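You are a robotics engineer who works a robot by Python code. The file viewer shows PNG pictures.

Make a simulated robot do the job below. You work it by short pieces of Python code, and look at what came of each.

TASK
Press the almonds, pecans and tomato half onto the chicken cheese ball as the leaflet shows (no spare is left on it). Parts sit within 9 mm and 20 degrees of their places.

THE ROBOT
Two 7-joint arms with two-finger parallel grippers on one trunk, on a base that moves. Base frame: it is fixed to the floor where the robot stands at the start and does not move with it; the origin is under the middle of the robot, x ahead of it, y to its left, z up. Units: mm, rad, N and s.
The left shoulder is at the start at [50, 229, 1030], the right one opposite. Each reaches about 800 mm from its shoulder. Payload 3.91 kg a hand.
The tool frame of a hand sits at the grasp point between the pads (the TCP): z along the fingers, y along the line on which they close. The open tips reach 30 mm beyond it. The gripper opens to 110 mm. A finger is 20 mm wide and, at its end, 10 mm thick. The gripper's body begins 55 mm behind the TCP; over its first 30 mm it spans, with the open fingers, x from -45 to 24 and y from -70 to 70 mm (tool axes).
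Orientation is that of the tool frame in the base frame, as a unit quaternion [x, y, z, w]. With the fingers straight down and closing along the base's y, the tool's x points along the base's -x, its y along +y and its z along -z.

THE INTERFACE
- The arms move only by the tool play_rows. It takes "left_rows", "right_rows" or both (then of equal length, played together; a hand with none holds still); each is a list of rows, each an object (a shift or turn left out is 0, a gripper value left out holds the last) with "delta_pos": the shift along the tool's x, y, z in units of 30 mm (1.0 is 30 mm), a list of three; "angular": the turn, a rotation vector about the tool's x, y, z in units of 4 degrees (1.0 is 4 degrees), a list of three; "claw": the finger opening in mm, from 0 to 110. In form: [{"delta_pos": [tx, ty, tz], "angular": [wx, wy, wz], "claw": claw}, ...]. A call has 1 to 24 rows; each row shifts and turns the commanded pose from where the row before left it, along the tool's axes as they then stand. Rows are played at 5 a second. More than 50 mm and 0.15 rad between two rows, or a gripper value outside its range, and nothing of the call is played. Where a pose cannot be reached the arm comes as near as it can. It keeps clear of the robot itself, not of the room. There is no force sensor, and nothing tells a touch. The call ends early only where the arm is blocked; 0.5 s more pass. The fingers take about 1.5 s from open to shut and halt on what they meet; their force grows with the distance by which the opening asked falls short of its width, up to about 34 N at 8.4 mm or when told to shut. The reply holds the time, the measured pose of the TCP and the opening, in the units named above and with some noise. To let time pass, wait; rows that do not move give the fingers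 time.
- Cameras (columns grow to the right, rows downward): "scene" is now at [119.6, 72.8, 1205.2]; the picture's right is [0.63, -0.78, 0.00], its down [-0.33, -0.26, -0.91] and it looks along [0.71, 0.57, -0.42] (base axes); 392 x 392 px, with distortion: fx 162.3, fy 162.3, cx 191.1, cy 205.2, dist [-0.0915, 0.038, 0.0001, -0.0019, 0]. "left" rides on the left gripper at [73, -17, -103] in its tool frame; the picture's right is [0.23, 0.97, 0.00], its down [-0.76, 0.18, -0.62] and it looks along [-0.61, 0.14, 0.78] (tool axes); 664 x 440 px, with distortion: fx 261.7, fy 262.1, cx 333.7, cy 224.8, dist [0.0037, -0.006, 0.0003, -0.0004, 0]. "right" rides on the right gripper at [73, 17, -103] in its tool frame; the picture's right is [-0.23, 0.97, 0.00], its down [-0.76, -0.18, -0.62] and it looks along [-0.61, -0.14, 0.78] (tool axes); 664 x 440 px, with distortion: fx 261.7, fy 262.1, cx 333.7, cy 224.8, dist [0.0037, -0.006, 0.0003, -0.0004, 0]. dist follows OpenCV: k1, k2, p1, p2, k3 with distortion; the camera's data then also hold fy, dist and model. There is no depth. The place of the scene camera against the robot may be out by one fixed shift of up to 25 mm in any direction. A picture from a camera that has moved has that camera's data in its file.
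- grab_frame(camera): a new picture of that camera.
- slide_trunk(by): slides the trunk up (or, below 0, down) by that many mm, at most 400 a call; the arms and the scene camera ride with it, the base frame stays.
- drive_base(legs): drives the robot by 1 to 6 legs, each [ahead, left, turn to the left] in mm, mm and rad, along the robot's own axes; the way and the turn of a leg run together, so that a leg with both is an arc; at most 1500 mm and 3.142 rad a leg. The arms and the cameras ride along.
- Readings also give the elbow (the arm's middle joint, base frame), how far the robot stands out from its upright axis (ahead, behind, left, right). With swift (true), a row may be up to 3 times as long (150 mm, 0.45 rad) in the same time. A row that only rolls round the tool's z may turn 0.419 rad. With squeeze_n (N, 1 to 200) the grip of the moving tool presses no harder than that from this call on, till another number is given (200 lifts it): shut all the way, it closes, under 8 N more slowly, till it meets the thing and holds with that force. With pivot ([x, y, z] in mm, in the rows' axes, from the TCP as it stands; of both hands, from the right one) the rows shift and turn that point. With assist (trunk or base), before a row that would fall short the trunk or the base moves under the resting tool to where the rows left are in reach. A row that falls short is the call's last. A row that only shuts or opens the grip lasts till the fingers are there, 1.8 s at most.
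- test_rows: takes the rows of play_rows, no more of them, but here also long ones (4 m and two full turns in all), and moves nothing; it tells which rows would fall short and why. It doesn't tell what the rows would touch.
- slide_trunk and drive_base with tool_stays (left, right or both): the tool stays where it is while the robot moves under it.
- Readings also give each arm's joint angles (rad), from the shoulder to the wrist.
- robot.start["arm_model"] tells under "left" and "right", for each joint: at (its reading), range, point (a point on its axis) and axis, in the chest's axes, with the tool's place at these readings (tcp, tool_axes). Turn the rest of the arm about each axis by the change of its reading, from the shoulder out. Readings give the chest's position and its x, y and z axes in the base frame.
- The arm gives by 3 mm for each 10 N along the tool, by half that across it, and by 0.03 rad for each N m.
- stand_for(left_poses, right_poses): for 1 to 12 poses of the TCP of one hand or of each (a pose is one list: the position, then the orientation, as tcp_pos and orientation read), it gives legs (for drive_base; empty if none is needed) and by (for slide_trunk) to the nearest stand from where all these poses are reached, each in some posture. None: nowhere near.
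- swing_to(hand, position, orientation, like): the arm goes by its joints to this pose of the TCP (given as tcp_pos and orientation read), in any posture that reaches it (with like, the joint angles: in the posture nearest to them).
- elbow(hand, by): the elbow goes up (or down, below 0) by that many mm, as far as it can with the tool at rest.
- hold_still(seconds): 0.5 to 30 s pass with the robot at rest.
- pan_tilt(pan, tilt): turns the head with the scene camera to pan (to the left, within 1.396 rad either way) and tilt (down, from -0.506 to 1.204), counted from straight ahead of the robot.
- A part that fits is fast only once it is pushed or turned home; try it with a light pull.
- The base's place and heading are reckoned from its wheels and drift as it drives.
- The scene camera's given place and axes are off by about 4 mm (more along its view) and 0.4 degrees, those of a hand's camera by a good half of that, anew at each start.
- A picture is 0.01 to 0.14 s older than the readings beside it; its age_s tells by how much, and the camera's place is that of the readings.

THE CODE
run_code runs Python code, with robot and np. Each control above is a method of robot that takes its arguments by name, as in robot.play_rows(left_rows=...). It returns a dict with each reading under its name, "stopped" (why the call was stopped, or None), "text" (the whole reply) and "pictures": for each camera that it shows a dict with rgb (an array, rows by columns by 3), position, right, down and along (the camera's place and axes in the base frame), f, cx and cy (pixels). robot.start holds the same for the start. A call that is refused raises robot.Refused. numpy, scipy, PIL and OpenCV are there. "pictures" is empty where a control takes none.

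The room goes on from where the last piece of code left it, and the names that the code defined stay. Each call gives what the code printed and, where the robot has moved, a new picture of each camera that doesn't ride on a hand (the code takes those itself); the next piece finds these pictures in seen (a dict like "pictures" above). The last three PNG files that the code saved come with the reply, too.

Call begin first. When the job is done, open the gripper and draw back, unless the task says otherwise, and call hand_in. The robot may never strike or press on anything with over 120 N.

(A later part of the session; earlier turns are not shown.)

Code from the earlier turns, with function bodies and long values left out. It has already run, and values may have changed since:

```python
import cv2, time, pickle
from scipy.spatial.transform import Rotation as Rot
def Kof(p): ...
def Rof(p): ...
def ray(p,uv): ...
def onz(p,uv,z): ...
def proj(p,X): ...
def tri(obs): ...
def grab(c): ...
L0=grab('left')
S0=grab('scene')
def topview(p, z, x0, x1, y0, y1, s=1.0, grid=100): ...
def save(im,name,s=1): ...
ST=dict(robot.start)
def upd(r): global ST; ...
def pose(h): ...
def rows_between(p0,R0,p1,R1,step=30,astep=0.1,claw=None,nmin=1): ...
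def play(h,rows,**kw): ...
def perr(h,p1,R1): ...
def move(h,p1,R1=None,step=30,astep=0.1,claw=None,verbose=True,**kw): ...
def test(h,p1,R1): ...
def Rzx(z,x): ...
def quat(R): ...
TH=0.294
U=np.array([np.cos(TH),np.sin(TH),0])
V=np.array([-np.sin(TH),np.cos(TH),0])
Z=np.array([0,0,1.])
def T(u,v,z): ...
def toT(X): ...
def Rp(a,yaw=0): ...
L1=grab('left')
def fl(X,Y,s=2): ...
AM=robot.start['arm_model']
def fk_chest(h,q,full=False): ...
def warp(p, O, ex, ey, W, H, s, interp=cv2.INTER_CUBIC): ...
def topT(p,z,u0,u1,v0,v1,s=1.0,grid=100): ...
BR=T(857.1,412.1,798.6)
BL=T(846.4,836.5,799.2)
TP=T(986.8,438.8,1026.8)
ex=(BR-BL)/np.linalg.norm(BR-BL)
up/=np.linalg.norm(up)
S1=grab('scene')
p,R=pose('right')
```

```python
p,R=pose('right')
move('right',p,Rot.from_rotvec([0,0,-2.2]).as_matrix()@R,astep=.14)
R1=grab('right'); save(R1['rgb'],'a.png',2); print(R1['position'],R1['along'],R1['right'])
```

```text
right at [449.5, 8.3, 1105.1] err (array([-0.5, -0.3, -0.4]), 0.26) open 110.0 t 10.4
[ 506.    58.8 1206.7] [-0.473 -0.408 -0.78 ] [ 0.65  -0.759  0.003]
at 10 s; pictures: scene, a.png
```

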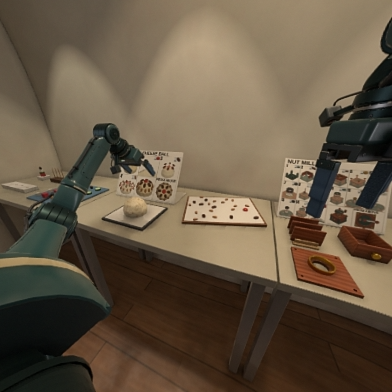

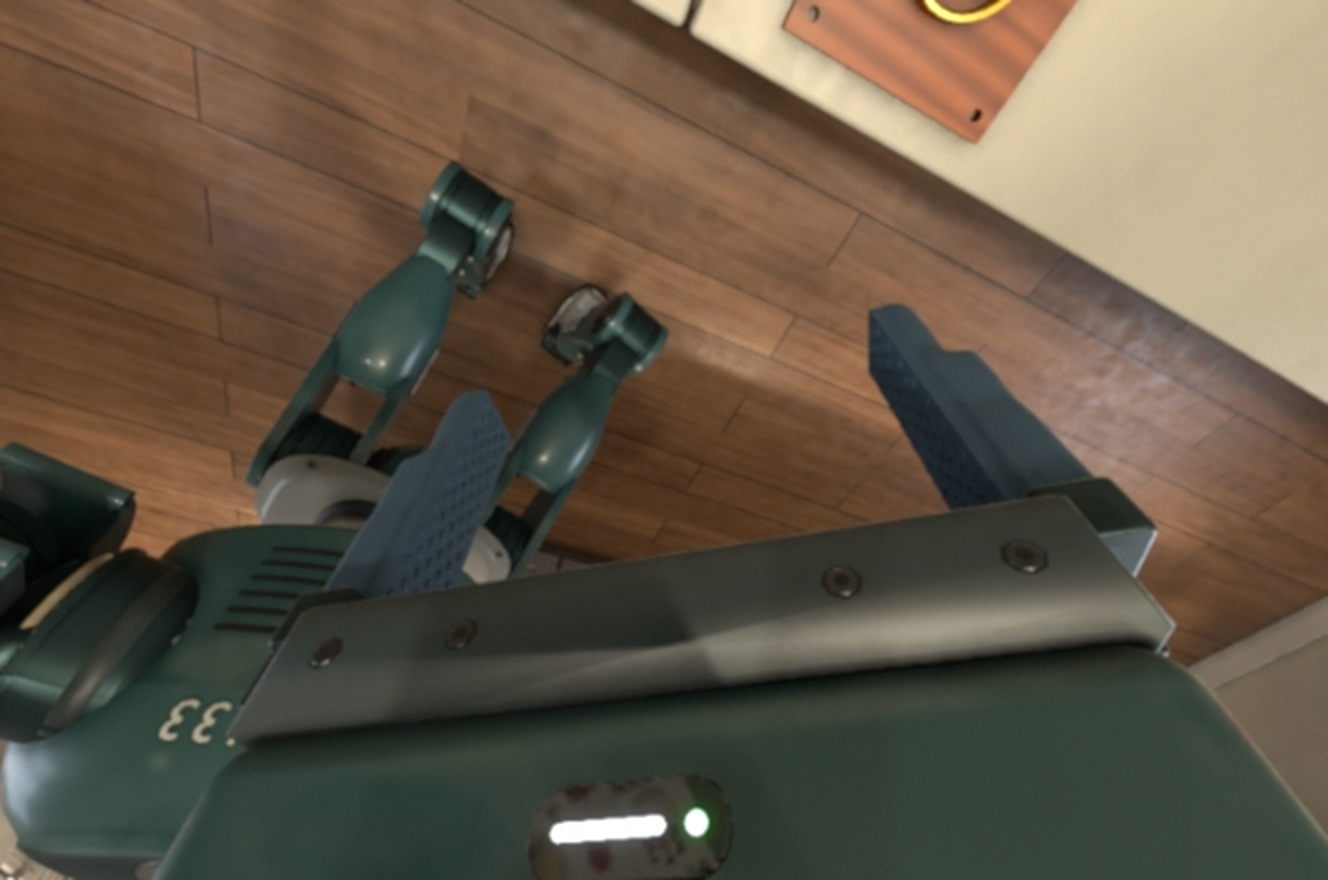

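```python
for nm,uv,zs in [('ankle R',(227,82),(100,200,300)),('ankle L',(333,168),(100,200,300)),('hip',(160,228),(550,650,750)),('chest',(150,262),(800,850,900,950))]:
    print(nm,[onz(R1,uv,z).round() for z in zs])
im=R1['rgb'].copy(); im=cv2.resize(im,None,fx=2,fy=2,interpolation=cv2.INTER_CUBIC)
for z,col in((800,(255,0,0)),(900,(0,255,0)),(700,(0,0,255))):
  for r in (130,180):
    a=np.linspace(-1.6,1.6,40);X=np.c_[r*np.cos(a),r*np.sin(a),np.full(40,z)]
    cv2.polylines(im,[(proj(R1,X)*2).astype(np.int32)],False,col,1)
save(im,'a.png')
```

```text
ankle R [array([ 97., 233., 100.]), array([134., 218., 200.]), array([171., 202., 300.])]
ankle L [array([  87., -299.,  100.]), array([ 125., -267.,  200.]), array([ 163., -235.,  300.])]
hip [array([-267.,  134.,  550.]), array([-149.,  123.,  650.]), array([-32., 111., 750.])]
chest [array([-88.,  90., 800.]), array([-15.,  86., 850.]), array([ 58.,  82., 900.]), array([131.,  78., 950.])]
at 10 s; pictures: a.png
```

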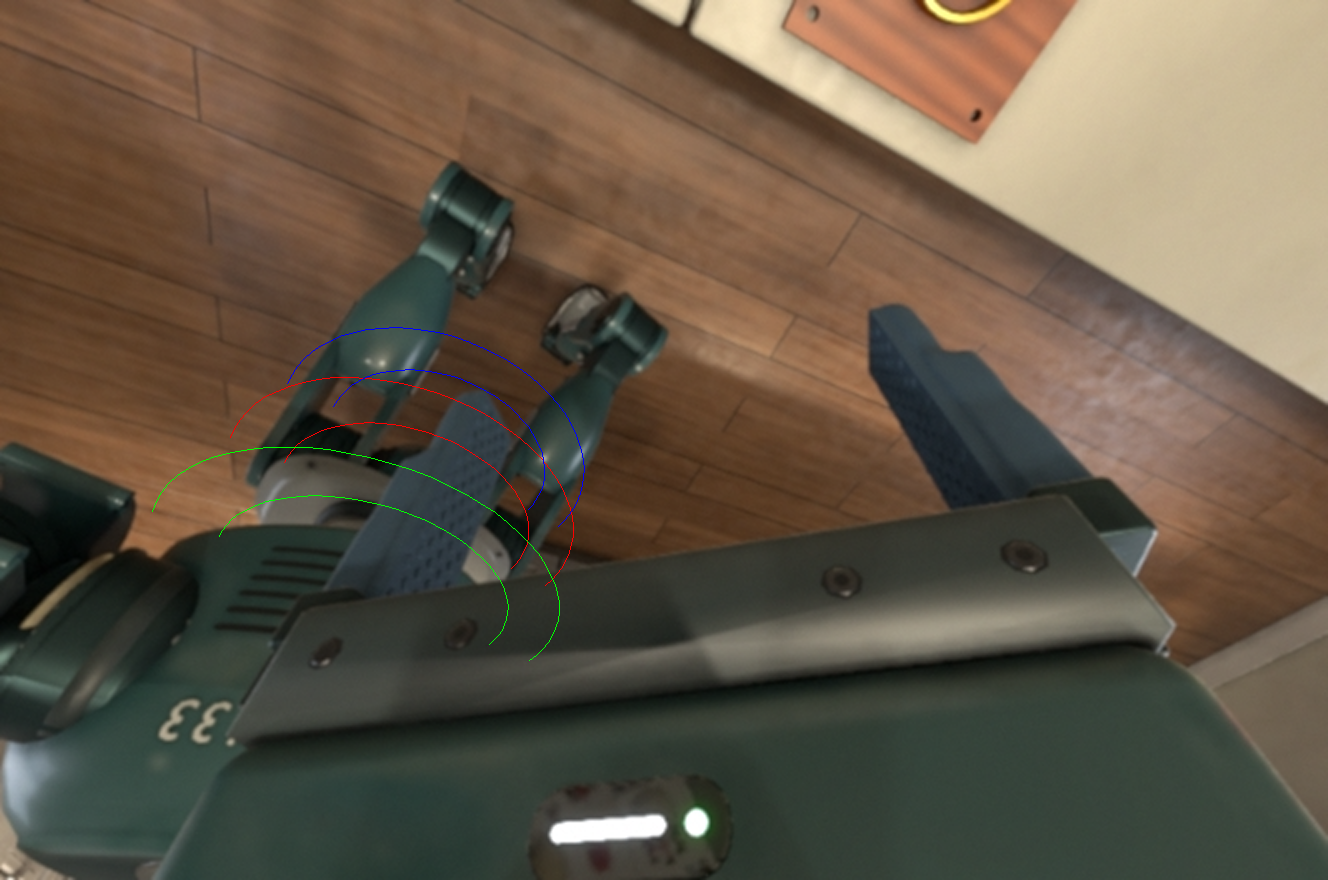

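```python
Ra=Rot.from_rotvec([0,0,-2.2]).as_matrix()@Rp(0,-TH)
Rb=Rp(15,-TH-2.7)
print(test('right',[420,100,1050],Rb))
print(test('right',[400,-200,1050],Rp(15,-TH-3.3)))
```

```text
every row is in reach
every row is in reach
at 10 s; pictures: scene
```

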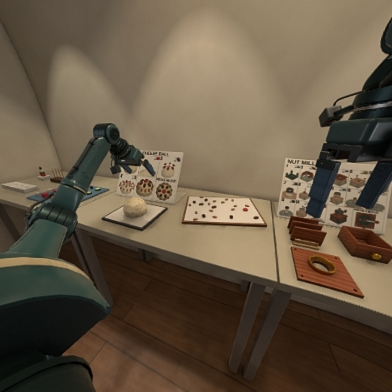

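```python
move('right',[400,100,1050],Rb,step=40,astep=.13)
R2=grab('right'); save(R2['rgb'][::-1,::-1].copy(),'a.png',2)
move('right',[400,-200,1050],Rp(15,-TH-3.3),step=40,astep=.13)
R3=grab('right'); save(R3['rgb'][::-1,::-1].copy(),'b.png',2)
print(ST['right_joint angles'],ST['chest position'])
```

```text
right at [400.8, 100.0, 1050.0] err (array([0.8, 0. , 0. ]), 0.06) open 110.0 t 12.0
right at [399.7, -197.8, 1051.0] err (array([-0.3,  2.2,  1. ]), 0.27) open 110.0 t 14.0
[2.492, 0.632, -2.218, 1.634, -0.668, 1.7, 0.918] [0.6, 0.5, 1029.4]
at 14 s; pictures: scene, a.png, b.png
```

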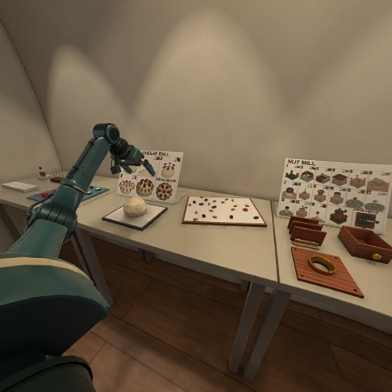

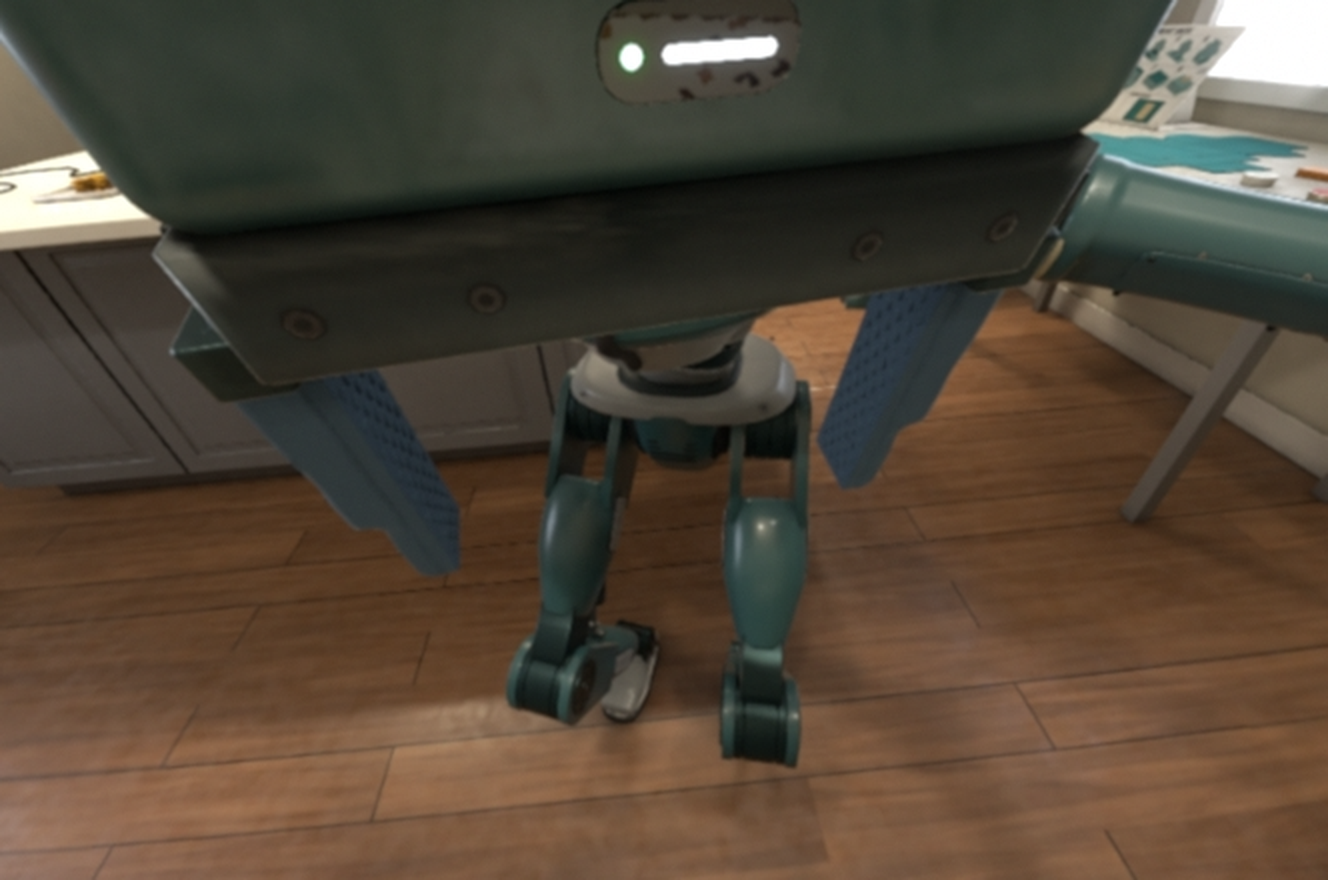

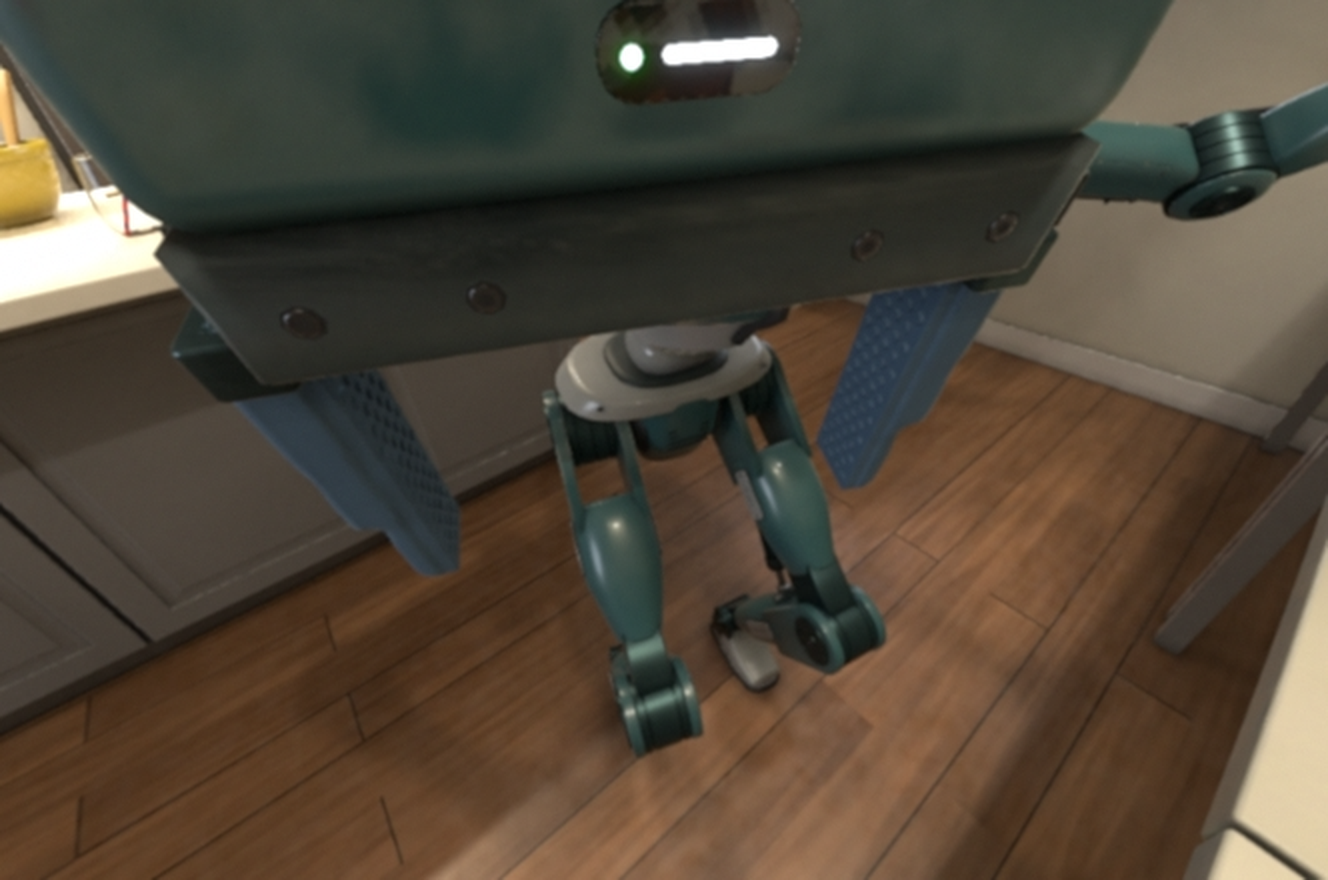

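```python
for k,(a,b) in {'R knee':((540,712),(668,745)),'L knee':((760,760),(860,655)),'R hip screw':((588,392),(597,408)),'L hip screw':((762,406),(765,365)),'R thigh top':((575,478),(612,497)),'L thigh top':((765,500),(785,443)),'R hip side':((568,380),(550,397))}.items():
    print(k,tri([(R2,fl(*a)),(R3,fl(*b))]))
print('leg',toT(onz(R3,fl(1168,648),0)), toT(onz(L0,(478/1,82),0)),toT(onz(L0,(265,88),0)))
```

```text
R knee (array([ 206.628, -151.033,  393.251]), [array([-0.1,  0.2]), array([-0.1, -0.2])])
L knee (array([209.116, 148.841, 399.438]), [array([-0.1,  0.8]), array([-0.3, -0.6])])
R hip screw (array([ -63.451, -119.497,  747.856]), [array([-0. ,  0.2]), array([-0.1, -0.2])])
L hip screw (array([-39.959, 114.588, 761.241]), [array([ 0., -0.]), array([0., 0.])])
R thigh top (array([   1.385, -131.197,  648.546]), [array([-0.1,  0.6]), array([-0.2, -0.7])])
L thigh top (array([  6.904, 127.754, 651.949]), [array([-0.1,  0.7]), array([-0.2, -0.6])])
R hip side (array([-115.388, -169.239,  740.205]), [array([-0. ,  2.8]), array([-0.9, -2.9])])
leg [573.319 838.453   0.   ] [599.176 832.128   0.   ] [564.912 -59.457   0.   ]
at 14 s; pictures: none, as the robot has not moved
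```

```python
RNG={h:np.array(AM[h]['range']) for h in AM}
def ik(h,p,R,q0,iters=60,marg=0.08):
    q=np.array(q0,float);lo=RNG[h][:,0]+marg;hi=RNG[h][:,1]-marg;q=np.clip(q,lo,hi)
    for it in range(iters):
        pc,Rc,P,A=fk_chest(h,q,True)
        e=np.r_[(p-pc)/300,cv2.Rodrigues(R@Rc.T)[0].ravel()]
        if np.linalg.norm(e)<2e-3: return q,True
        J=np.r_[np.cross(A,pc-P).T/300,A.T]
        w=np.ones(7)
        for k in range(3):
            Jw=J*w
            dq=w*(Jw.T@np.linalg.solve(Jw@Jw.T+1e-3*np.eye(6),e))
            bad=((q<=lo+1e-6)&(dq<0))|((q>=hi-1e-6)&(dq>0))
            if not bad.any(): break
            w[bad]=0
        m=np.abs(dq).max()
        if m>.4: dq*=.4/m
        q=np.clip(q+dq,lo,hi)
    return q,False
def Rz(a): return Rot.from_rotvec([0,0,a]).as_matrix()
def seeds(h):
    base={'right':[[1.5,0.8,-1.2,1.4,-1.0,1.5,0],[1.0,0.6,-0.6,1.4,-0.4,1.5,0],[1.6,1.3,-1.2,1.4,-1.2,1.3,0]],'left':[[1.0,1.2,-0.2,1.3,1.0,-1.5,0],[1.5,0.8,-1.2,1.4,1.0,-1.5,0]]}[h]
    return [np.r_[b[:6],q7] for b in base for q7 in(-1.5,1.5)]
def reach(h,p,R,stand):
    c=T(stand[0],stand[1],stand[3]);Rc=Rz(TH+stand[2])
    for s in seeds(h):
        q,ok=ik(h,Rc.T@(p-c),Rc.T@R,s,iters=30)
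        if ok: return q
    return None
def Rball(az,pol):
    # fingers point at the ball's middle from polar angle pol; camera (tool +x) on the outer, down-slope side
    r=np.cos(az)*U+np.sin(az)*V;pol=np.radians(pol)
    return Rzx(-(r*np.sin(pol)+Z*np.cos(pol)),r*np.cos(pol)-Z*np.sin(pol))
BC=T(690,540,850)
t0=time.time()
for stand in [(400,400,.3,1030),(400,400,.3,1130),(380,400,.4,1130),(380,430,.5,1130),(380,430,.5,1200),(380,380,0.2,1130)]:
    out=''
    for pol in (25,40):
        for az in np.radians(np.arange(15,360,30)):
            R=Rball(az,pol);p=BC+65*(np.cos(az)*U+np.sin(az)*V)+20*Z-R[:,2]*25
            out+='o' if reach('right',p,R,stand) is not None else '.'
        out+=' '
    out+='| '
    for uv in [(1026,95),(1000,300),(870,-30),(740,240),(900,180)]:
        for az in np.radians(np.arange(0,360,45)):
            R=Rball(az,-30);p=T(*uv,810)-R[:,2]*25
            out+='o' if reach('right',p,R,stand) is not None else '.'
        out+=' '
    print(stand,out,round(time.time()-t0))
```

```text
(400, 400, 0.3, 1030) ooo..oo..ooo o.....o..ooo | ooo..ooo oooooooo oooo.ooo ...oooo. ooooo.oo  4
(400, 400, 0.3, 1130) ooo..ooo.ooo o.....o..ooo | ooo..ooo oooo.ooo oooo.ooo ..ooooo. ooooo.oo  8
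(380, 400, 0.4, 1130) ooooooo..ooo oo....o..ooo | ooo..ooo oooo.ooo oooo.ooo ..ooooo. ooooo.oo  11
(380, 430, 0.5, 1130) ooooooo...oo ooooooo...oo | ooo..ooo ooooo.oo oooooooo ..ooooo. ooooo.oo  13
(380, 430, 0.5, 1200) ooooooo..ooo ooooooo..ooo | ooo..ooo oooo.ooo oooo.ooo .ooooooo ooooo.oo  16
(380, 380, 0.2, 1130) o.....oooooo ......oooooo | ooo...oo ooo...oo oooo.ooo ..oooo.o ooooo.oo  21
at 14 s; pictures: none, as the robot has not moved
```

```python
move('right',[380,-170,1100],Rp(0,-TH-1.7),step=40,astep=.13)
move('right',[350,-170,1110],Rp(0,-TH),step=40,astep=.13)
move('left',[300,430,1120],Rp(15,-TH),step=40,astep=.13)
upd(robot.slide_trunk(by=70))
def drive_to(u,v,hd):
    x,y,h=ST['robot x, y, heading']
    d=Rz(h).T@(T(u,v,0)-np.array([x,y,0]))
    legs=[]
    if np.linalg.norm(d)>3: legs.append([float(d[0]),float(d[1]),0])
    if abs(hd-h)>0.01: legs.append([0,0,float(hd-h)])
    r=upd(robot.drive_base(legs=legs))
    x,y,h=ST['robot x, y, heading'];print('robot',toT([x,y,0]),h-TH,ST['chest position'],ST['time_s'])
drive_to(150,420,TH+.4)
upd(robot.pan_tilt(pan=-0.45,tilt=0.5))
print(ST['text'])
```

```text
right at [379.3, -172.3, 1099.8] err (array([-0.7, -2.3, -0.2]), 0.32) open 110.0 t 17.0
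right at [350.8, -168.6, 1108.9] err (array([ 0.8,  1.4, -1.1]), 0.34) open 110.0 t 20.2
left at [301.1, 432.6, 1120.8] err (array([1.1, 2.6, 0.8]), 0.4) open 109.9 t 24.6
robot [149.222 414.859   0.   ] 0.38600000000000007 [22.7, 438.0, 1099.7] 32.4
time_s: 34.1
left_tcp_pos: [-16.7, 964.7, 1189.0]
left_orientation: [-0.329, 0.935, 0.045, 0.121]
left_opening: 109.9
left_joint angles: [2.194, -0.321, 1.23, 1.859, -2.054, -1.878, -1.682]
left_elbow: [154.5, 736.2, 1279.9]
right_tcp_pos: [401.0, 528.1, 1178.9]
right_orientation: [-0.334, 0.942, -0.001, 0.001]
right_opening: 110.0
right_joint angles: [2.339, 0.738, -1.62, 1.815, -0.89, 1.874, -1.972]
right_elbow: [465.2, 252.2, 1268.7]
trunk travel left (down, up): [-320.0, 183.0]
robot x, y, heading: [22.7, 440.3, 0.682]
stands out: [395.0, 295.0, 503.0, 484.0]
chest position: [22.8, 438.2, 1099.7]
chest axes: [[0.7753, 0.6317, 0.0], [-0.6317, 0.7753, 0.0], [0.0, 0.0, 1.0]]
head pan, tilt: [-0.449, 0.501]
at 34 s; pictures: scene
```

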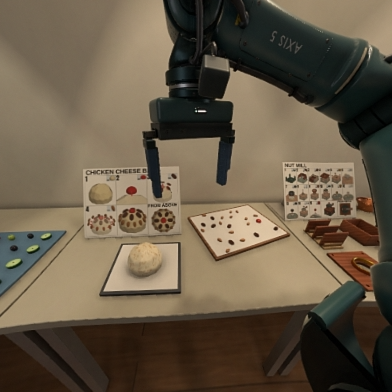

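```python
Rr=grab('right'); save(topT(Rr,798,300,1100,-100,1000),'a.png')
drive_to(290,420,TH+.4)
Rr=grab('right'); save(topT(Rr,798,300,1100,-100,1000),'b.png')
```

```text
robot [288.575 418.221   0.   ] 0.40299999999999997 [155.7, 482.7, 1099.8] 35.9
at 36 s; pictures: scene, a.png, b.png
```

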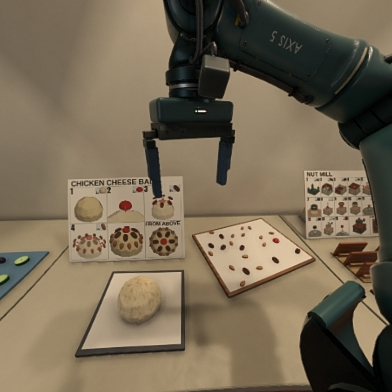

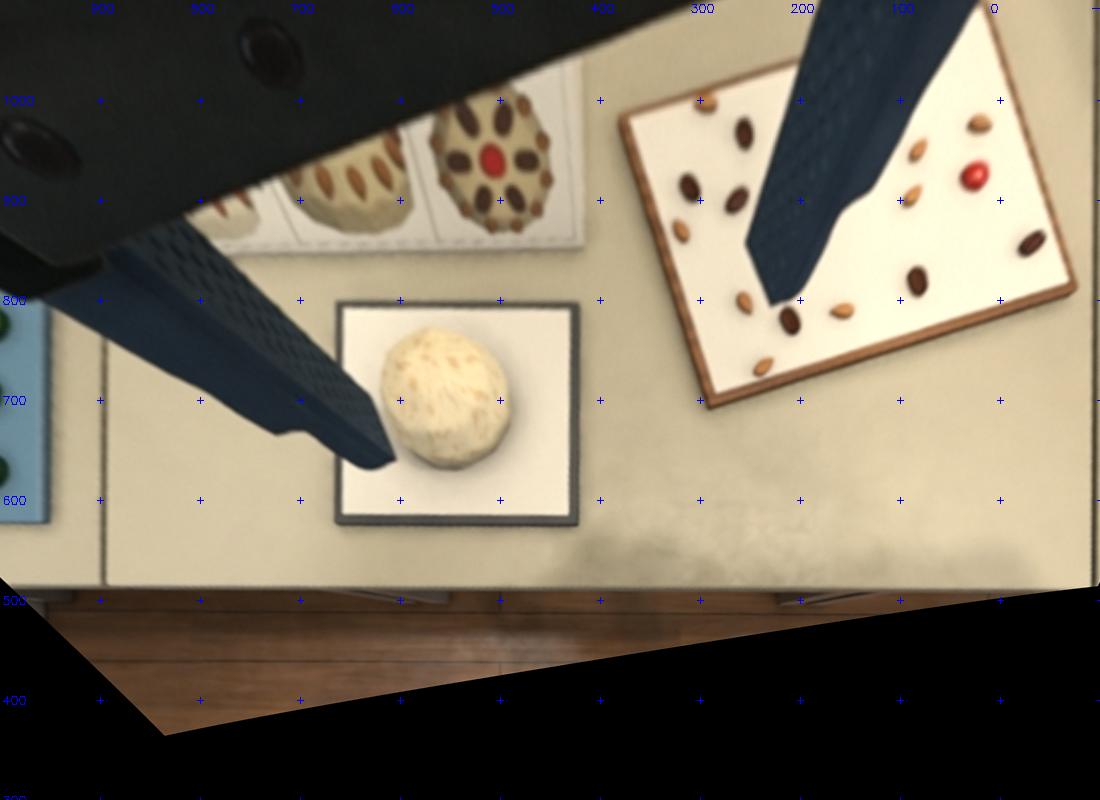

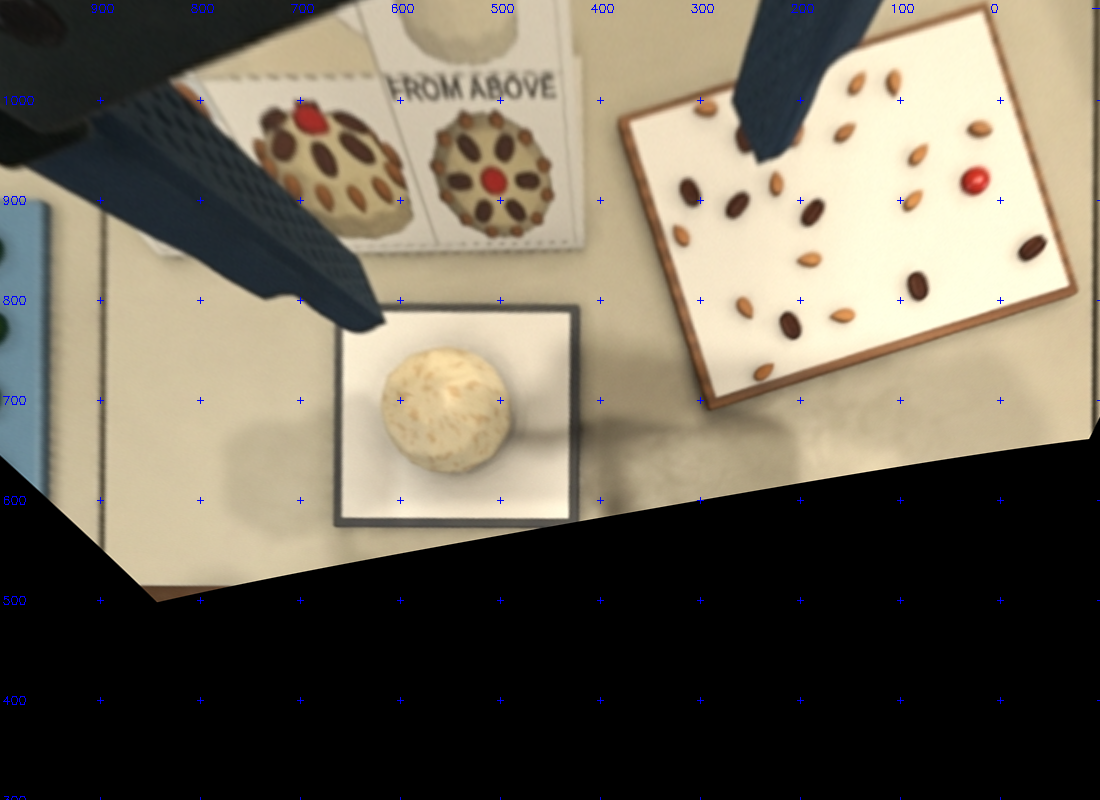

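```python
drive_to(370,420,TH+.4)
print(ST['text'])
```

```text
STOPPED: stopped in leg 1: the robot was blocked (the scanner: something stands in the base's way); the commanded pose is now the measured one
robot [343.622 414.719   0.   ] 0.40199999999999997 [207.6, 498.3, 1099.4] 39.8
time_s: 39.8
left_tcp_pos: [161.9, 1025.8, 1192.1]
left_orientation: [-0.335, 0.933, 0.046, 0.121]
left_opening: 109.9
left_joint angles: [2.194, -0.321, 1.23, 1.859, -2.054, -1.878, -1.682]
left_elbow: [334.6, 803.2, 1279.8]
right_tcp_pos: [584.7, 593.8, 1178.6]
right_orientation: [-0.341, 0.94, -0.001, -0.001]
right_opening: 110.0
right_joint angles: [2.339, 0.738, -1.62, 1.815, -0.89, 1.874, -1.972]
right_elbow: [650.1, 319.5, 1267.4]
trunk travel left (down, up): [-320.0, 183.0]
robot x, y, heading: [208.7, 496.5, 0.696]
stands out: [395.0, 295.0, 503.0, 484.0]
chest position: [207.6, 498.3, 1099.4]
chest axes: [[0.7674, 0.6412, 0.0], [-0.6412, 0.7674, 0.0], [0.0, 0.0, 1.0]]
head pan, tilt: [-0.449, 0.501]
stopped in leg 1: the robot was blocked (the scanner: something stands in the base's way); the commanded pose is now the measured one
at 40 s; pictures: scene
```

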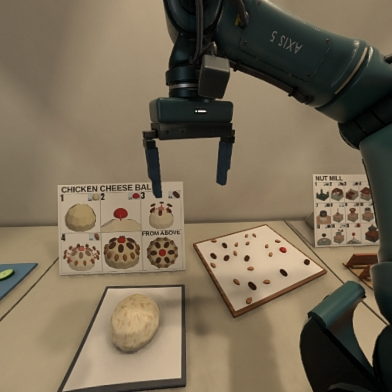

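```python
def fkb(h,Q):
    m=AM[h];N=len(Q);R=np.tile(np.eye(3),(N,1,1));t=np.zeros((N,3));P=[];A=[]
    for i in range(7):
        a=np.array(m['axis'][i]);a=a/np.linalg.norm(a);c=np.array(m['point'][i])
        P.append(R@c+t);A.append(R@a)
        th=(Q[:,i]-m['at'][i])[:,None,None];Kx=np.array([[0,-a[2],a[1]],[a[2],0,-a[0]],[-a[1],a[0],0]])
        Ri=np.eye(3)+np.sin(th)*Kx+(1-np.cos(th))*(Kx@Kx)
        t=np.einsum('nij,nj->ni',R,c-Ri@c)+t;R=R@Ri
    return R@np.array(m['tcp'])+t,R@np.array(m['tool_axes']).T,np.stack(P,1),np.stack(A,1)
def chest(): 
    x,y,hd=ST['robot x, y, heading']
    return np.array(ST['chest position'],float),np.array(ST['chest axes'],float).T
rs=np.random.RandomState(0)
SEED={h:rs.uniform(RNG[h][:,0]*.85,RNG[h][:,1]*.85,(150,7)) for h in AM}
def ikb(h,p,R,Q0=None,iters=40,marg=0.05,dz=0):
    c,Rc=chest();p=Rc.T@(np.array(p)-c-dz*Z);R=Rc.T@R
    Q=(SEED[h] if Q0 is None else np.array(Q0,float).reshape(-1,7)).copy();lo=RNG[h][:,0]+marg;hi=RNG[h][:,1]-marg;Q=np.clip(Q,lo,hi)
    for it in range(iters):
        pc,Rt,P,A=fkb(h,Q)
        e=np.c_[(p-pc)/300,Rot.from_matrix(R@Rt.transpose(0,2,1)).as_rotvec()]
        if np.linalg.norm(e,axis=1).max()<1e-3: break
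        J=np.concatenate([np.cross(A,pc[:,None]-P)/300,A],2).transpose(0,2,1)
        w=np.ones_like(Q)
        for k in range(2):
            Jw=J*w[:,None]
            dq=np.einsum('nij,ni->nj',Jw,np.linalg.solve(Jw@Jw.transpose(0,2,1)+1e-3*np.eye(6),e[...,None])[...,0])
            w[((Q<=lo+1e-6)&(dq<0))|((Q>=hi-1e-6)&(dq>0))]=0
        dq*=np.minimum(1,.5/(np.abs(dq).max(1,keepdims=True)+1e-9))
        Q=np.clip(Q+dq,lo,hi)
    pc,Rt,P,A=fkb(h,Q)
    e=np.c_[(p-pc)/300,Rot.from_matrix(R@Rt.transpose(0,2,1)).as_rotvec()]
    ok=np.linalg.norm(e,axis=1)<3e-3
    Q=Q[ok];el=P[ok,3]@Rc.T+c+dz*Z
    mg=np.minimum(Q-RNG[h][:,0],RNG[h][:,1]-Q).min(1) if len(Q) else np.zeros(0)
    return Q,el,mg
def best(h,p,R,dz=0,show=False):
    Q,el,mg=ikb(h,p,R,dz=dz)
    sg=1 if h=='right' else -1
    k=(el[:,2]>950)&(Q[:,5]*sg>-0.2)&(Q[:,2]*sg<0.9 if h=='right' else True)
    if not k.any(): return None,0
    i=np.argmax(np.where(k,mg,-1));return Q[i],mg[i]
BC=T(684,543,850)
t0=time.time()
for dz in (0,80,-70):
  for pol in (10,25,40):
    print(dz,pol,[round(float(best('right',BC+62*(np.cos(az)*U+np.sin(az)*V)+15*Z-Rball(az,pol)[:,2]*25,Rball(az,pol),dz)[1]),2) for az in np.radians(np.arange(15,360,30))],round(time.time()-t0))
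```

```text
0 10 [0.58, 0.55, 0.46, 0.42, 0.43, 0.49, 0.31, 0.2, 0.21, 0.05, 0.52, 0.68] 3
0 25 [0.5, 0.37, 0.26, 0.23, 0.24, 0.33, 0.22, 0.0, 0.05, 0.05, 0.58, 0.71] 5
0 40 [0.38, 0.15, 0.05, 0.0, 0.08, 0.16, 0.17, 0.0, 0.0, 0.2, 0.65, 0.63] 8
80 10 [0.68, 0.54, 0.46, 0.42, 0.43, 0.49, 0.37, 0.27, 0.28, 0.13, 0.55, 0.72] 11
80 25 [0.6, 0.39, 0.27, 0.23, 0.24, 0.32, 0.3, 0.12, 0.14, 0.25, 0.65, 0.74] 13
80 40 [0.44, 0.15, 0.0, 0.0, 0.07, 0.15, 0.27, 0.0, 0.07, 0.35, 0.74, 0.7] 15
-70 10 [0.62, 0.5, 0.43, 0.42, 0.44, 0.51, 0.32, 0.21, 0.23, 0.14, 0.55, 0.66] 17
-70 25 [0.49, 0.33, 0.25, 0.22, 0.26, 0.36, 0.21, 0.0, 0.0, 0.1, 0.57, 0.64] 19
-70 40 [0.28, 0.13, 0.0, 0.0, 0.09, 0.19, 0.14, 0.0, 0.0, 0.21, 0.62, 0.6] 22
at 40 s; pictures: none, as the robot has not moved
```

```python
def tq(h): return toT(ST[h+'_tcp_pos']).round(1)
VR=[]
def snap(h):
    r=upd(robot.grab_frame(camera=h));p=r['pictures'][h];p['tcp']=pose(h);p['open']=ST[h+'_opening'];p['h']=h
    return p
print(test('right',T(850,200,980),Rp(-5,0)))
move('right',T(850,200,980),Rp(-5,0),step=40,astep=.13)
VR.append(snap('right'));print(ST['right_joint angles'])
save(VR[-1]['rgb'][::-1,::-1].copy(),'a.png',2)
for yaw,p in((-1.3,T(900,180,960)),(1.3,T(900,100,960))):
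    print(test('right',p,Rp(-5,yaw)))
```

```text
every row is in reach
right at [755.6, 435.8, 979.0] err (array([ 0. , -1.9, -1. ]), 0.32) open 110.0 t 41.8
[2.0, 1.377, -1.836, 1.874, -1.381, 1.745, -2.238]
every row is in reach
right hand would fall short: row 3, 4, 5 (row 3: joint 7 at its end (1 is at the shoulder); short by 14.0 mm and 0.157 rad; another posture of the arm reaches the last pose; with assist the robot looks for a place from which the rows are in reach)
at 42 s; pictures: scene, a.png
```

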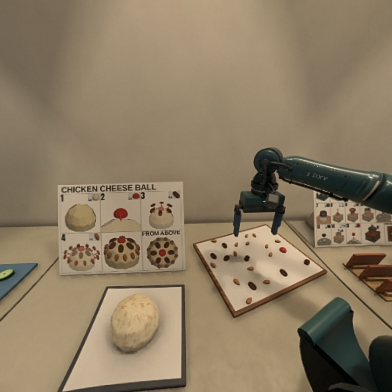

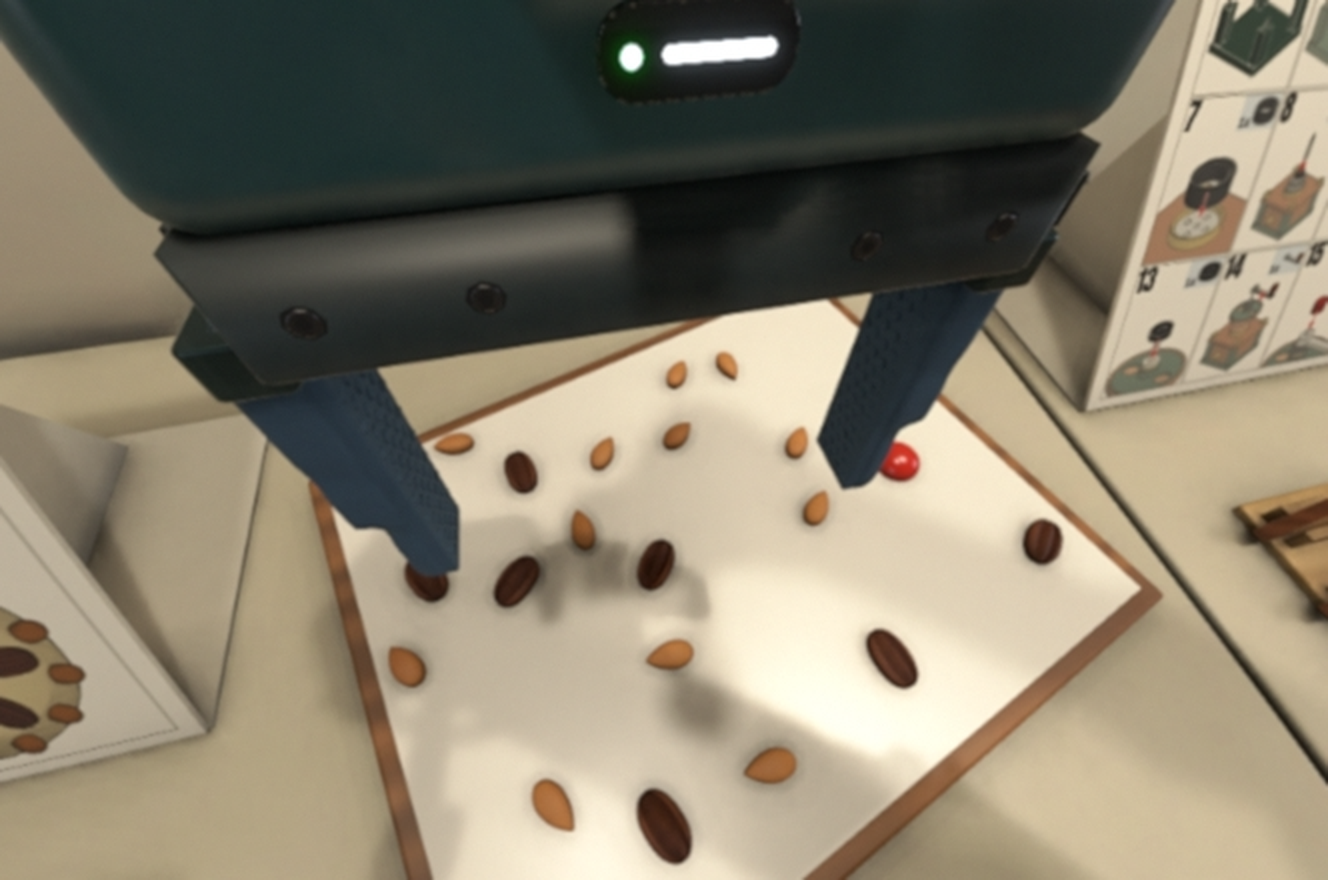

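```python
for i,(yaw,p) in enumerate(((-1.3,T(890,180,960)),(-2.4,T(900,200,960)),(-3.5,T(900,120,960)),(-4.6,T(880,100,960)))):
    t=test('right',p,Rp(-5,yaw));print(t)
    if 'every' not in t: break
    move('right',p,Rp(-5,yaw),step=40,astep=.13)
    robot.hold_still(seconds=.5)
    VR.append(snap('right'));print(ST['right_joint angles'])
ims=[v['rgb'][:300] for v in VR[1:]]
save(np.vstack([np.hstack(ims[:2]),np.hstack(ims[2:4])]),'a.png')
```

```text
every row is in reach
right at [800.8, 432.5, 962.7] err (array([1.1, 2.3, 2.7]), 0.45) open 110.0 t 44.3
[1.906, 1.393, -1.806, 1.744, -1.422, 1.616, -1.079]
every row is in reach
right at [802.4, 452.1, 958.9] err (array([-1. , -0.1, -1.1]), 0.22) open 110.0 t 47.1
[1.854, 1.367, -1.756, 1.792, -1.501, 1.56, 0.082]
every row is in reach
right at [826.7, 375.4, 960.3] err (array([ 0.1, -0.3,  0.3]), 0.58) open 110.0 t 49.7
[1.819, 1.503, -1.691, 1.752, -1.597, 1.644, 1.009]
every row is in reach
right at [813.7, 350.1, 959.8] err (array([ 0.4, -0.6, -0.2]), 0.4) open 110.0 t 52.4
[1.759, 1.539, -1.623, 1.778, -1.616, 1.74, 2.089]
at 53 s; pictures: scene, a.png
```

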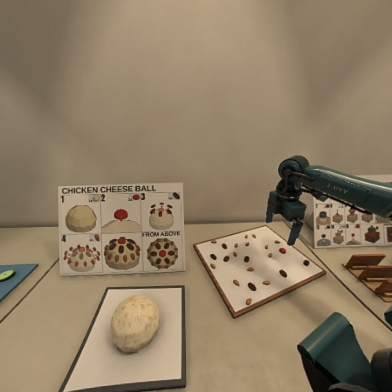

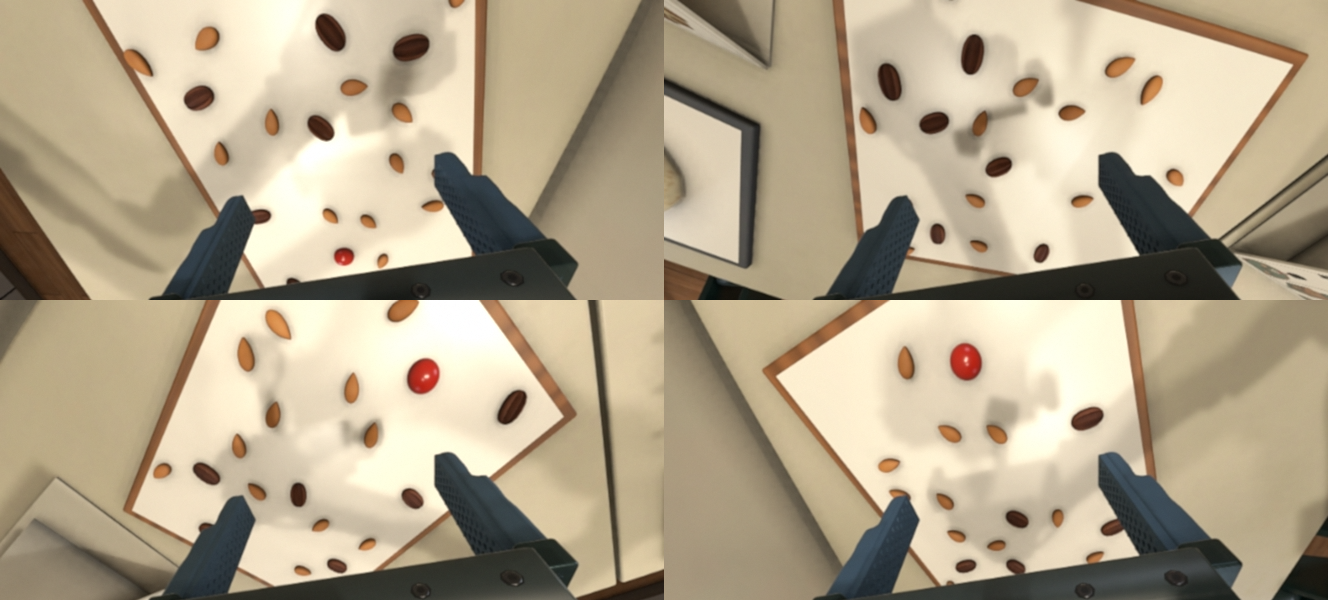

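```python
from scipy import ndimage as ndi
from scipy.optimize import least_squares
def redness(rgb):
    f=rgb.astype(float)+4
    return (f[...,0]-f[...,2])/(f[...,0]+f[...,2])
def blobs(p,thr=0.27):
    rgb=p['rgb'];m=cv2.GaussianBlur(redness(rgb),(0,0),.8)>thr
    m|=(rgb[...,0].astype(int)>rgb[...,2].astype(int)+12)&(rgb[...,0].astype(int)>rgb[...,1].astype(int)+10)&(rgb[...,1]<75)
    m=ndi.binary_fill_holes(ndi.binary_opening(m,iterations=1))
    lab,n=ndi.label(m);out=[]
    for i in range(1,n+1):
        yy,xx=np.nonzero(lab==i)
        if len(yy)<50 or len(yy)>4000 or yy.min()<2 or xx.min()<2 or xx.max()>661: continue
        ring=ndi.binary_dilation(lab==i,iterations=4)&~ndi.binary_dilation(lab==i,iterations=3)
        if (rgb[ring][:,0]<70).mean()>0.03: continue
        out.append(dict(uv=np.array([xx.mean(),yy.mean()]),n=len(yy),col=rgb[yy,xx].mean(0),pix=np.c_[xx,yy]))
    return out
allb=[]
for vi,p in enumerate(VR):
    for b in blobs(p):
        b['X']=toT(onz(p,b['uv'],808));b['v']=vi;allb.append(b)
cl=[]
for b in allb:
    for c in cl:
        if np.linalg.norm(c[0]['X']-b['X'])<14: c.append(b);break
    else: cl.append([b])
for c in cl: print(np.mean([b['X'] for b in c],0).round(1),len(c),np.std([b['X'] for b in c],0).round(1),c[0]['col'].round())
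```

```text
[760.9 211.3 808. ] 4 [5.2 4.9 0. ] [68. 40. 27.]
[780.1 257.7 808. ] 3 [5.4 5.4 0. ] [165. 109.  64.]
[775.6 157.5 808. ] 2 [2.6 4.3 0. ] [147.  97.  57.]
[870.2 478.  808. ] 1 [0. 0. 0.] [101.  69.  43.]
[799.5  88.9 808. ] 4 [5.1 5.  0. ] [81. 50. 35.]
[856.7 322.6 808. ] 1 [0. 0. 0.] [133.  86.  50.]
[888.9 483.9 808. ] 1 [0. 0. 0.] [102.  69.  42.]
[826.9 195.2 808. ] 4 [4.7 5.7 0. ] [157. 105.  61.]
[914.3 509.6 808. ] 1 [0. 0. 0.] [102.  68.  42.]
[884.8 262.4 808. ] 2 [2.6 4.3 0. ] [57. 35. 25.]
[872.7 191.3 808. ] 5 [4.5 5.8 0. ] [54. 32. 21.]
[838.6 -23.7 808. ] 2 [6.5 0.9 0. ] [75. 46. 32.]
[900.6 227.5 808. ] 5 [4.5 6.3 0. ] [115.  75.  43.]
[885.9  93.4 808. ] 4 [4.6 5.7 0. ] [161. 108.  62.]
[946.4 258.3 808. ] 5 [4.5 6.  0. ] [70. 42. 28.]
[949.3 209.8 808. ] 4 [4.5 5.9 0. ] [160. 108.  65.]
[931.   88.1 808. ] 4 [4.5 5.9 0. ] [171. 115.  69.]
[952.9 161.2 808. ] 4 [4.6 5.8 0. ] [133.  87.  52.]
[1001.6  150.3  808. ] 2 [6.4 1.5 0. ] [172. 118.  71.]
[1002.6  115.8  808. ] 3 [5.3 2.8 0. ] [169. 116.  70.]
[1058.3 -291.6  808. ] 1 [0. 0. 0.] [159. 119.  89.]
[902.7  28.4 808. ] 2 [3.8 5.7 0. ] [161.  60.  48.]
[954.2  19.3 808. ] 2 [3.7 0.8 0. ] [178. 121.  74.]
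[780.9  -7.5 808. ] 1 [0. 0. 0.] [145. 104.  74.]
[995.3 141.2 808. ] 1 [0. 0. 0.] [170. 113.  64.]
[887.7 306.6 808. ] 1 [0. 0. 0.] [58. 35. 23.]
[996.5 104.9 808. ] 1 [0. 0. 0.] [171. 114.  65.]
[943.3 201.6 808. ] 1 [0. 0. 0.] [143.  94.  55.]
[946.4 153.6 808. ] 1 [0. 0. 0.] [135.  86.  49.]
[844.6 315.3 808. ] 1 [0. 0. 0.] [143.  93.  55.]
[875.  259.7 808. ] 1 [0. 0. 0.] [59. 35. 23.]
[820.5 188.  808. ] 1 [0. 0. 0.] [137.  92.  55.]
[879.6  85.9 808. ] 1 [0. 0. 0.] [148.  98.  55.]
[764.9 160.1 808. ] 2 [0.4 5.3 0. ] [130.  87.  52.]
[ 789.8 -541.5  808. ] 1 [0. 0. 0.] [82. 49. 36.]
[969.8 300.9 808. ] 1 [0. 0. 0.] [168. 110.  64.]
[ 749.1 1262.5  808. ] 1 [0. 0. 0.] [131.  66.  54.]
[904.6  37.7 808. ] 1 [0. 0. 0.] [175.  57.  44.]
[955.8  33.7 808. ] 1 [0. 0. 0.] [159. 103.  59.]
at 53 s; pictures: none, as the robot has not moved
```

```python
init={'A0':(722,237),'A1':(778,255),'A2':(771,157),'A3':(826,193),'A4':(851,319),'A5':(900,227),'A6':(884,91),'A7':(931,88),'A8':(948,208),'A9':(951,159),'A10':(999,146),'A11':(1000,112),'A12':(955,26),'A13':(975,298),
'P0':(761,211),'P1':(799,89),'P2':(881,261),'P3':(872,191),'P4':(839,-24),'P5':(946,258),'P6':(893,310),'T':(903,32)}
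names=list(init)
def corr(p,x):
    # apply the mount correction x (shift, turn; in the camera's axes)
    R=Rof(p);R2=R@Rot.from_rotvec(x[3:6]).as_matrix()
    q=dict(p);q['position']=np.array(p['position'])+R@x[:3];q['right'],q['down'],q['along']=R2.T
    return q
obs=[]
for b in allb:
    d=[np.linalg.norm(b['X'][:2]-init[n]) for n in names];i=int(np.argmin(d))
    if d[i]<18: obs.append((b['v'],i,b['uv']))
def res(x,prior=1):
    ps=[corr(p,x[:6]) for p in VR];X=x[7:].reshape(-1,3)
    r=[proj(ps[v],T(*X[i]))-uv for v,i,uv in obs]
    return np.r_[np.ravel(r),x[:3]/3*prior*.5,x[3:6]/.006*prior*.5,(X[:,2]-x[6])*.1,(X[:,:2]-np.array([init[n] for n in names])).ravel()*.002]
x0=np.r_[np.zeros(6),808,np.array([list(init[n])+[808] for n in names]).ravel()]
s=least_squares(res,x0,loss='soft_l1',f_scale=.7)
print(s.x[:3],np.degrees(s.x[3:6]),s.x[6],np.sqrt((s.fun[:2*len(obs)]**2).mean()))
for n,X in zip(names,s.x[7:].reshape(-1,3)): print(n,X.round(1),sum(o[1]==names.index(n) for o in obs))
e=s.fun[:2*len(obs)].reshape(-1,2)
for v in range(len(VR)): print(v,e[[o[0]==v for o in obs]].mean(0),e[[o[0]==v for o in obs]].std(0))
```

```text
[-1.557 -3.421 -8.435] [-0.246  0.141 -0.911] 816.1176091506762 0.7096510789456705
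A0 [722.  237.  816.1] 0
A1 [779.  256.5 817. ] 3
A2 [772.3 159.9 817.1] 4
A3 [826.3 192.8 816.1] 5
A4 [847.4 320.1 814.9] 2
A5 [900.3 227.  817.1] 5
A6 [886.5  92.9 816.1] 5
A7 [931.4  88.6 815.7] 4
A8 [947.4 208.7 816.8] 5
A9 [951.7 161.  816.7] 5
A10 [1000.3  150.1  817.6] 3
A11 [1002.1  114.1  816.9] 4
A12 [957.6  28.1 815.5] 3
A13 [973.7 299.1 816.1] 1
P0 [761.8 211.4 816. ] 4
P1 [802.3  86.8 814.9] 4
P2 [878.8 264.5 814.9] 3
P3 [872.9 191.2 815.5] 5
P4 [841.9 -24.8 815.1] 2
P5 [945.  258.2 816.6] 5
P6 [891.3 310.9 816.1] 1
T [906.7  31.6 815.5] 3
0 [-0.745  0.51 ] [0.495 0.472]
1 [ 0.393 -0.733] [0.458 0.43 ]
2 [-0.551 -0.085] [0.404 0.35 ]
3 [ 1.187 -0.012] [0.496 0.153]
4 [-0.017  0.212] [0.152 0.223]
at 53 s; pictures: none, as the robot has not moved
```

```python
def crop(p,c,w,s,pts=None,lines=None):
    x0=int(round(c[0]-w[0]/2));y0=int(round(c[1]-w[1]/2))
    M=np.array([[s,0,(-x0+.5)*s-.5],[0,s,(-y0+.5)*s-.5]],float)
    im=cv2.warpAffine(p['rgb'],M,(int(w[0]*s),int(w[1]*s)),flags=cv2.INTER_CUBIC)
    f=lambda uv:(np.array(uv)@M[:,:2].T+M[:,2])
    for uv,col in (pts or []):
        for q in np.reshape(uv,(-1,2)): cv2.drawMarker(im,tuple(f(q).round().astype(int)),col,cv2.MARKER_CROSS,9,1)
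    for uv,col in (lines or []): cv2.polylines(im,[(f(uv)*16).round().astype(np.int32)],False,col,1,cv2.LINE_AA,4)
    return im
p=VR[4];pt,Rt=p['tcp']
print(Rt.T@(p['position']-pt),Rt.T@Rof(p))
C=np.array([[sx*10,sy*yy,30] for sy in(-1,1) for sx,yy in((-1,55),(1,55),(1,65))],float)
uv=proj(p,C@Rt.T+pt);uv2=proj(corr(p,s.x[:6]),C@Rt.T+pt);print(uv,uv2)
a=crop(p,(235,220),(80,80),8,[(uv,(255,0,0)),(uv2,(0,255,0))]);b=crop(p,(455,180),(80,80),8,[(uv,(255,0,0)),(uv2,(0,255,0))])
save(np.hstack([a,b]),'a.png')
```

```text
[  73.046   16.664 -102.381] [[-0.223 -0.764 -0.606]
 [ 0.975 -0.175 -0.138]
 [-0.001 -0.621  0.783]]
[[251.538 214.739]
 [237.274 187.552]
 [221.46  190.884]
 [431.862 179.787]
 [432.022 146.495]
 [451.878 142.311]] [[257.309 218.093]
 [244.628 192.528]
 [229.498 195.383]
 [429.096 188.311]
 [429.559 157.612]
 [448.274 154.079]]
at 53 s; pictures: a.png
```

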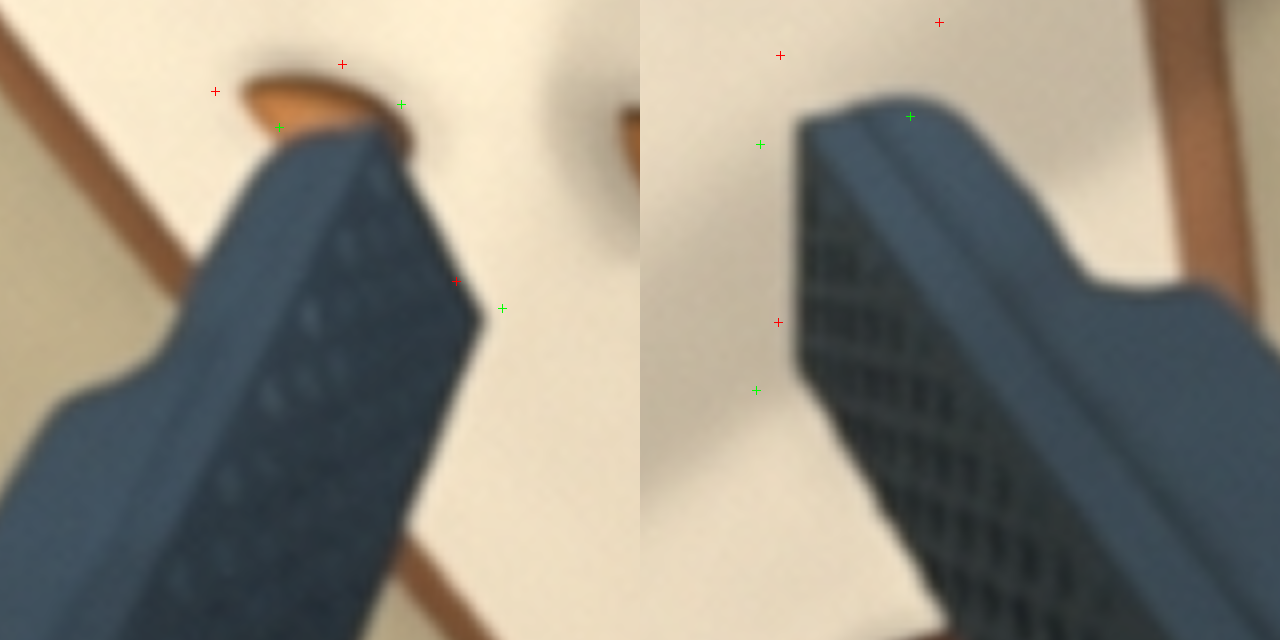

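```python
ps=[snap('right') for i in range(8)]
print('cam pos sd',np.std([p['position'] for p in ps],0),'axes',np.std([p['along'] for p in ps],0))
print('tcp sd',np.std([p['tcp'][0] for p in ps],0),np.std([p['tcp'][1][:,2] for p in ps],0))
print(np.mean([p['tcp'][1].T@(p['position']-p['tcp'][0]) for p in ps],0))
print(np.mean([p['tcp'][1].T@Rof(p) for p in ps],0))
print(np.std([p['rgb'].astype(float) for p in ps],0).mean(), ST['time_s'])
print([p['position'] for p in ps][:4])
for p in VR: print(p['tcp'][1].T@(p['position']-p['tcp'][0]))
```

```text
cam pos sd [0. 0. 0.] axes [0. 0. 0.]
tcp sd [0. 0. 0.] [0. 0. 0.]
[  73.046   16.664 -102.381]
[[-0.223 -0.764 -0.606]
 [ 0.975 -0.175 -0.138]
 [-0.001 -0.621  0.783]]
5.69465173078059 52.4
[array([ 822.9,  284.5, 1068. ]), array([ 822.9,  284.5, 1068. ]), array([ 822.9,  284.5, 1068. ]), array([ 822.9,  284.5, 1068. ])]
[  73.188   19.255 -102.304]
[  72.401   15.335 -100.789]
[  72.176   17.59  -102.101]
[  73.331   15.551 -102.685]
[  73.046   16.664 -102.381]
at 53 s; pictures: none, as the robot has not moved
```

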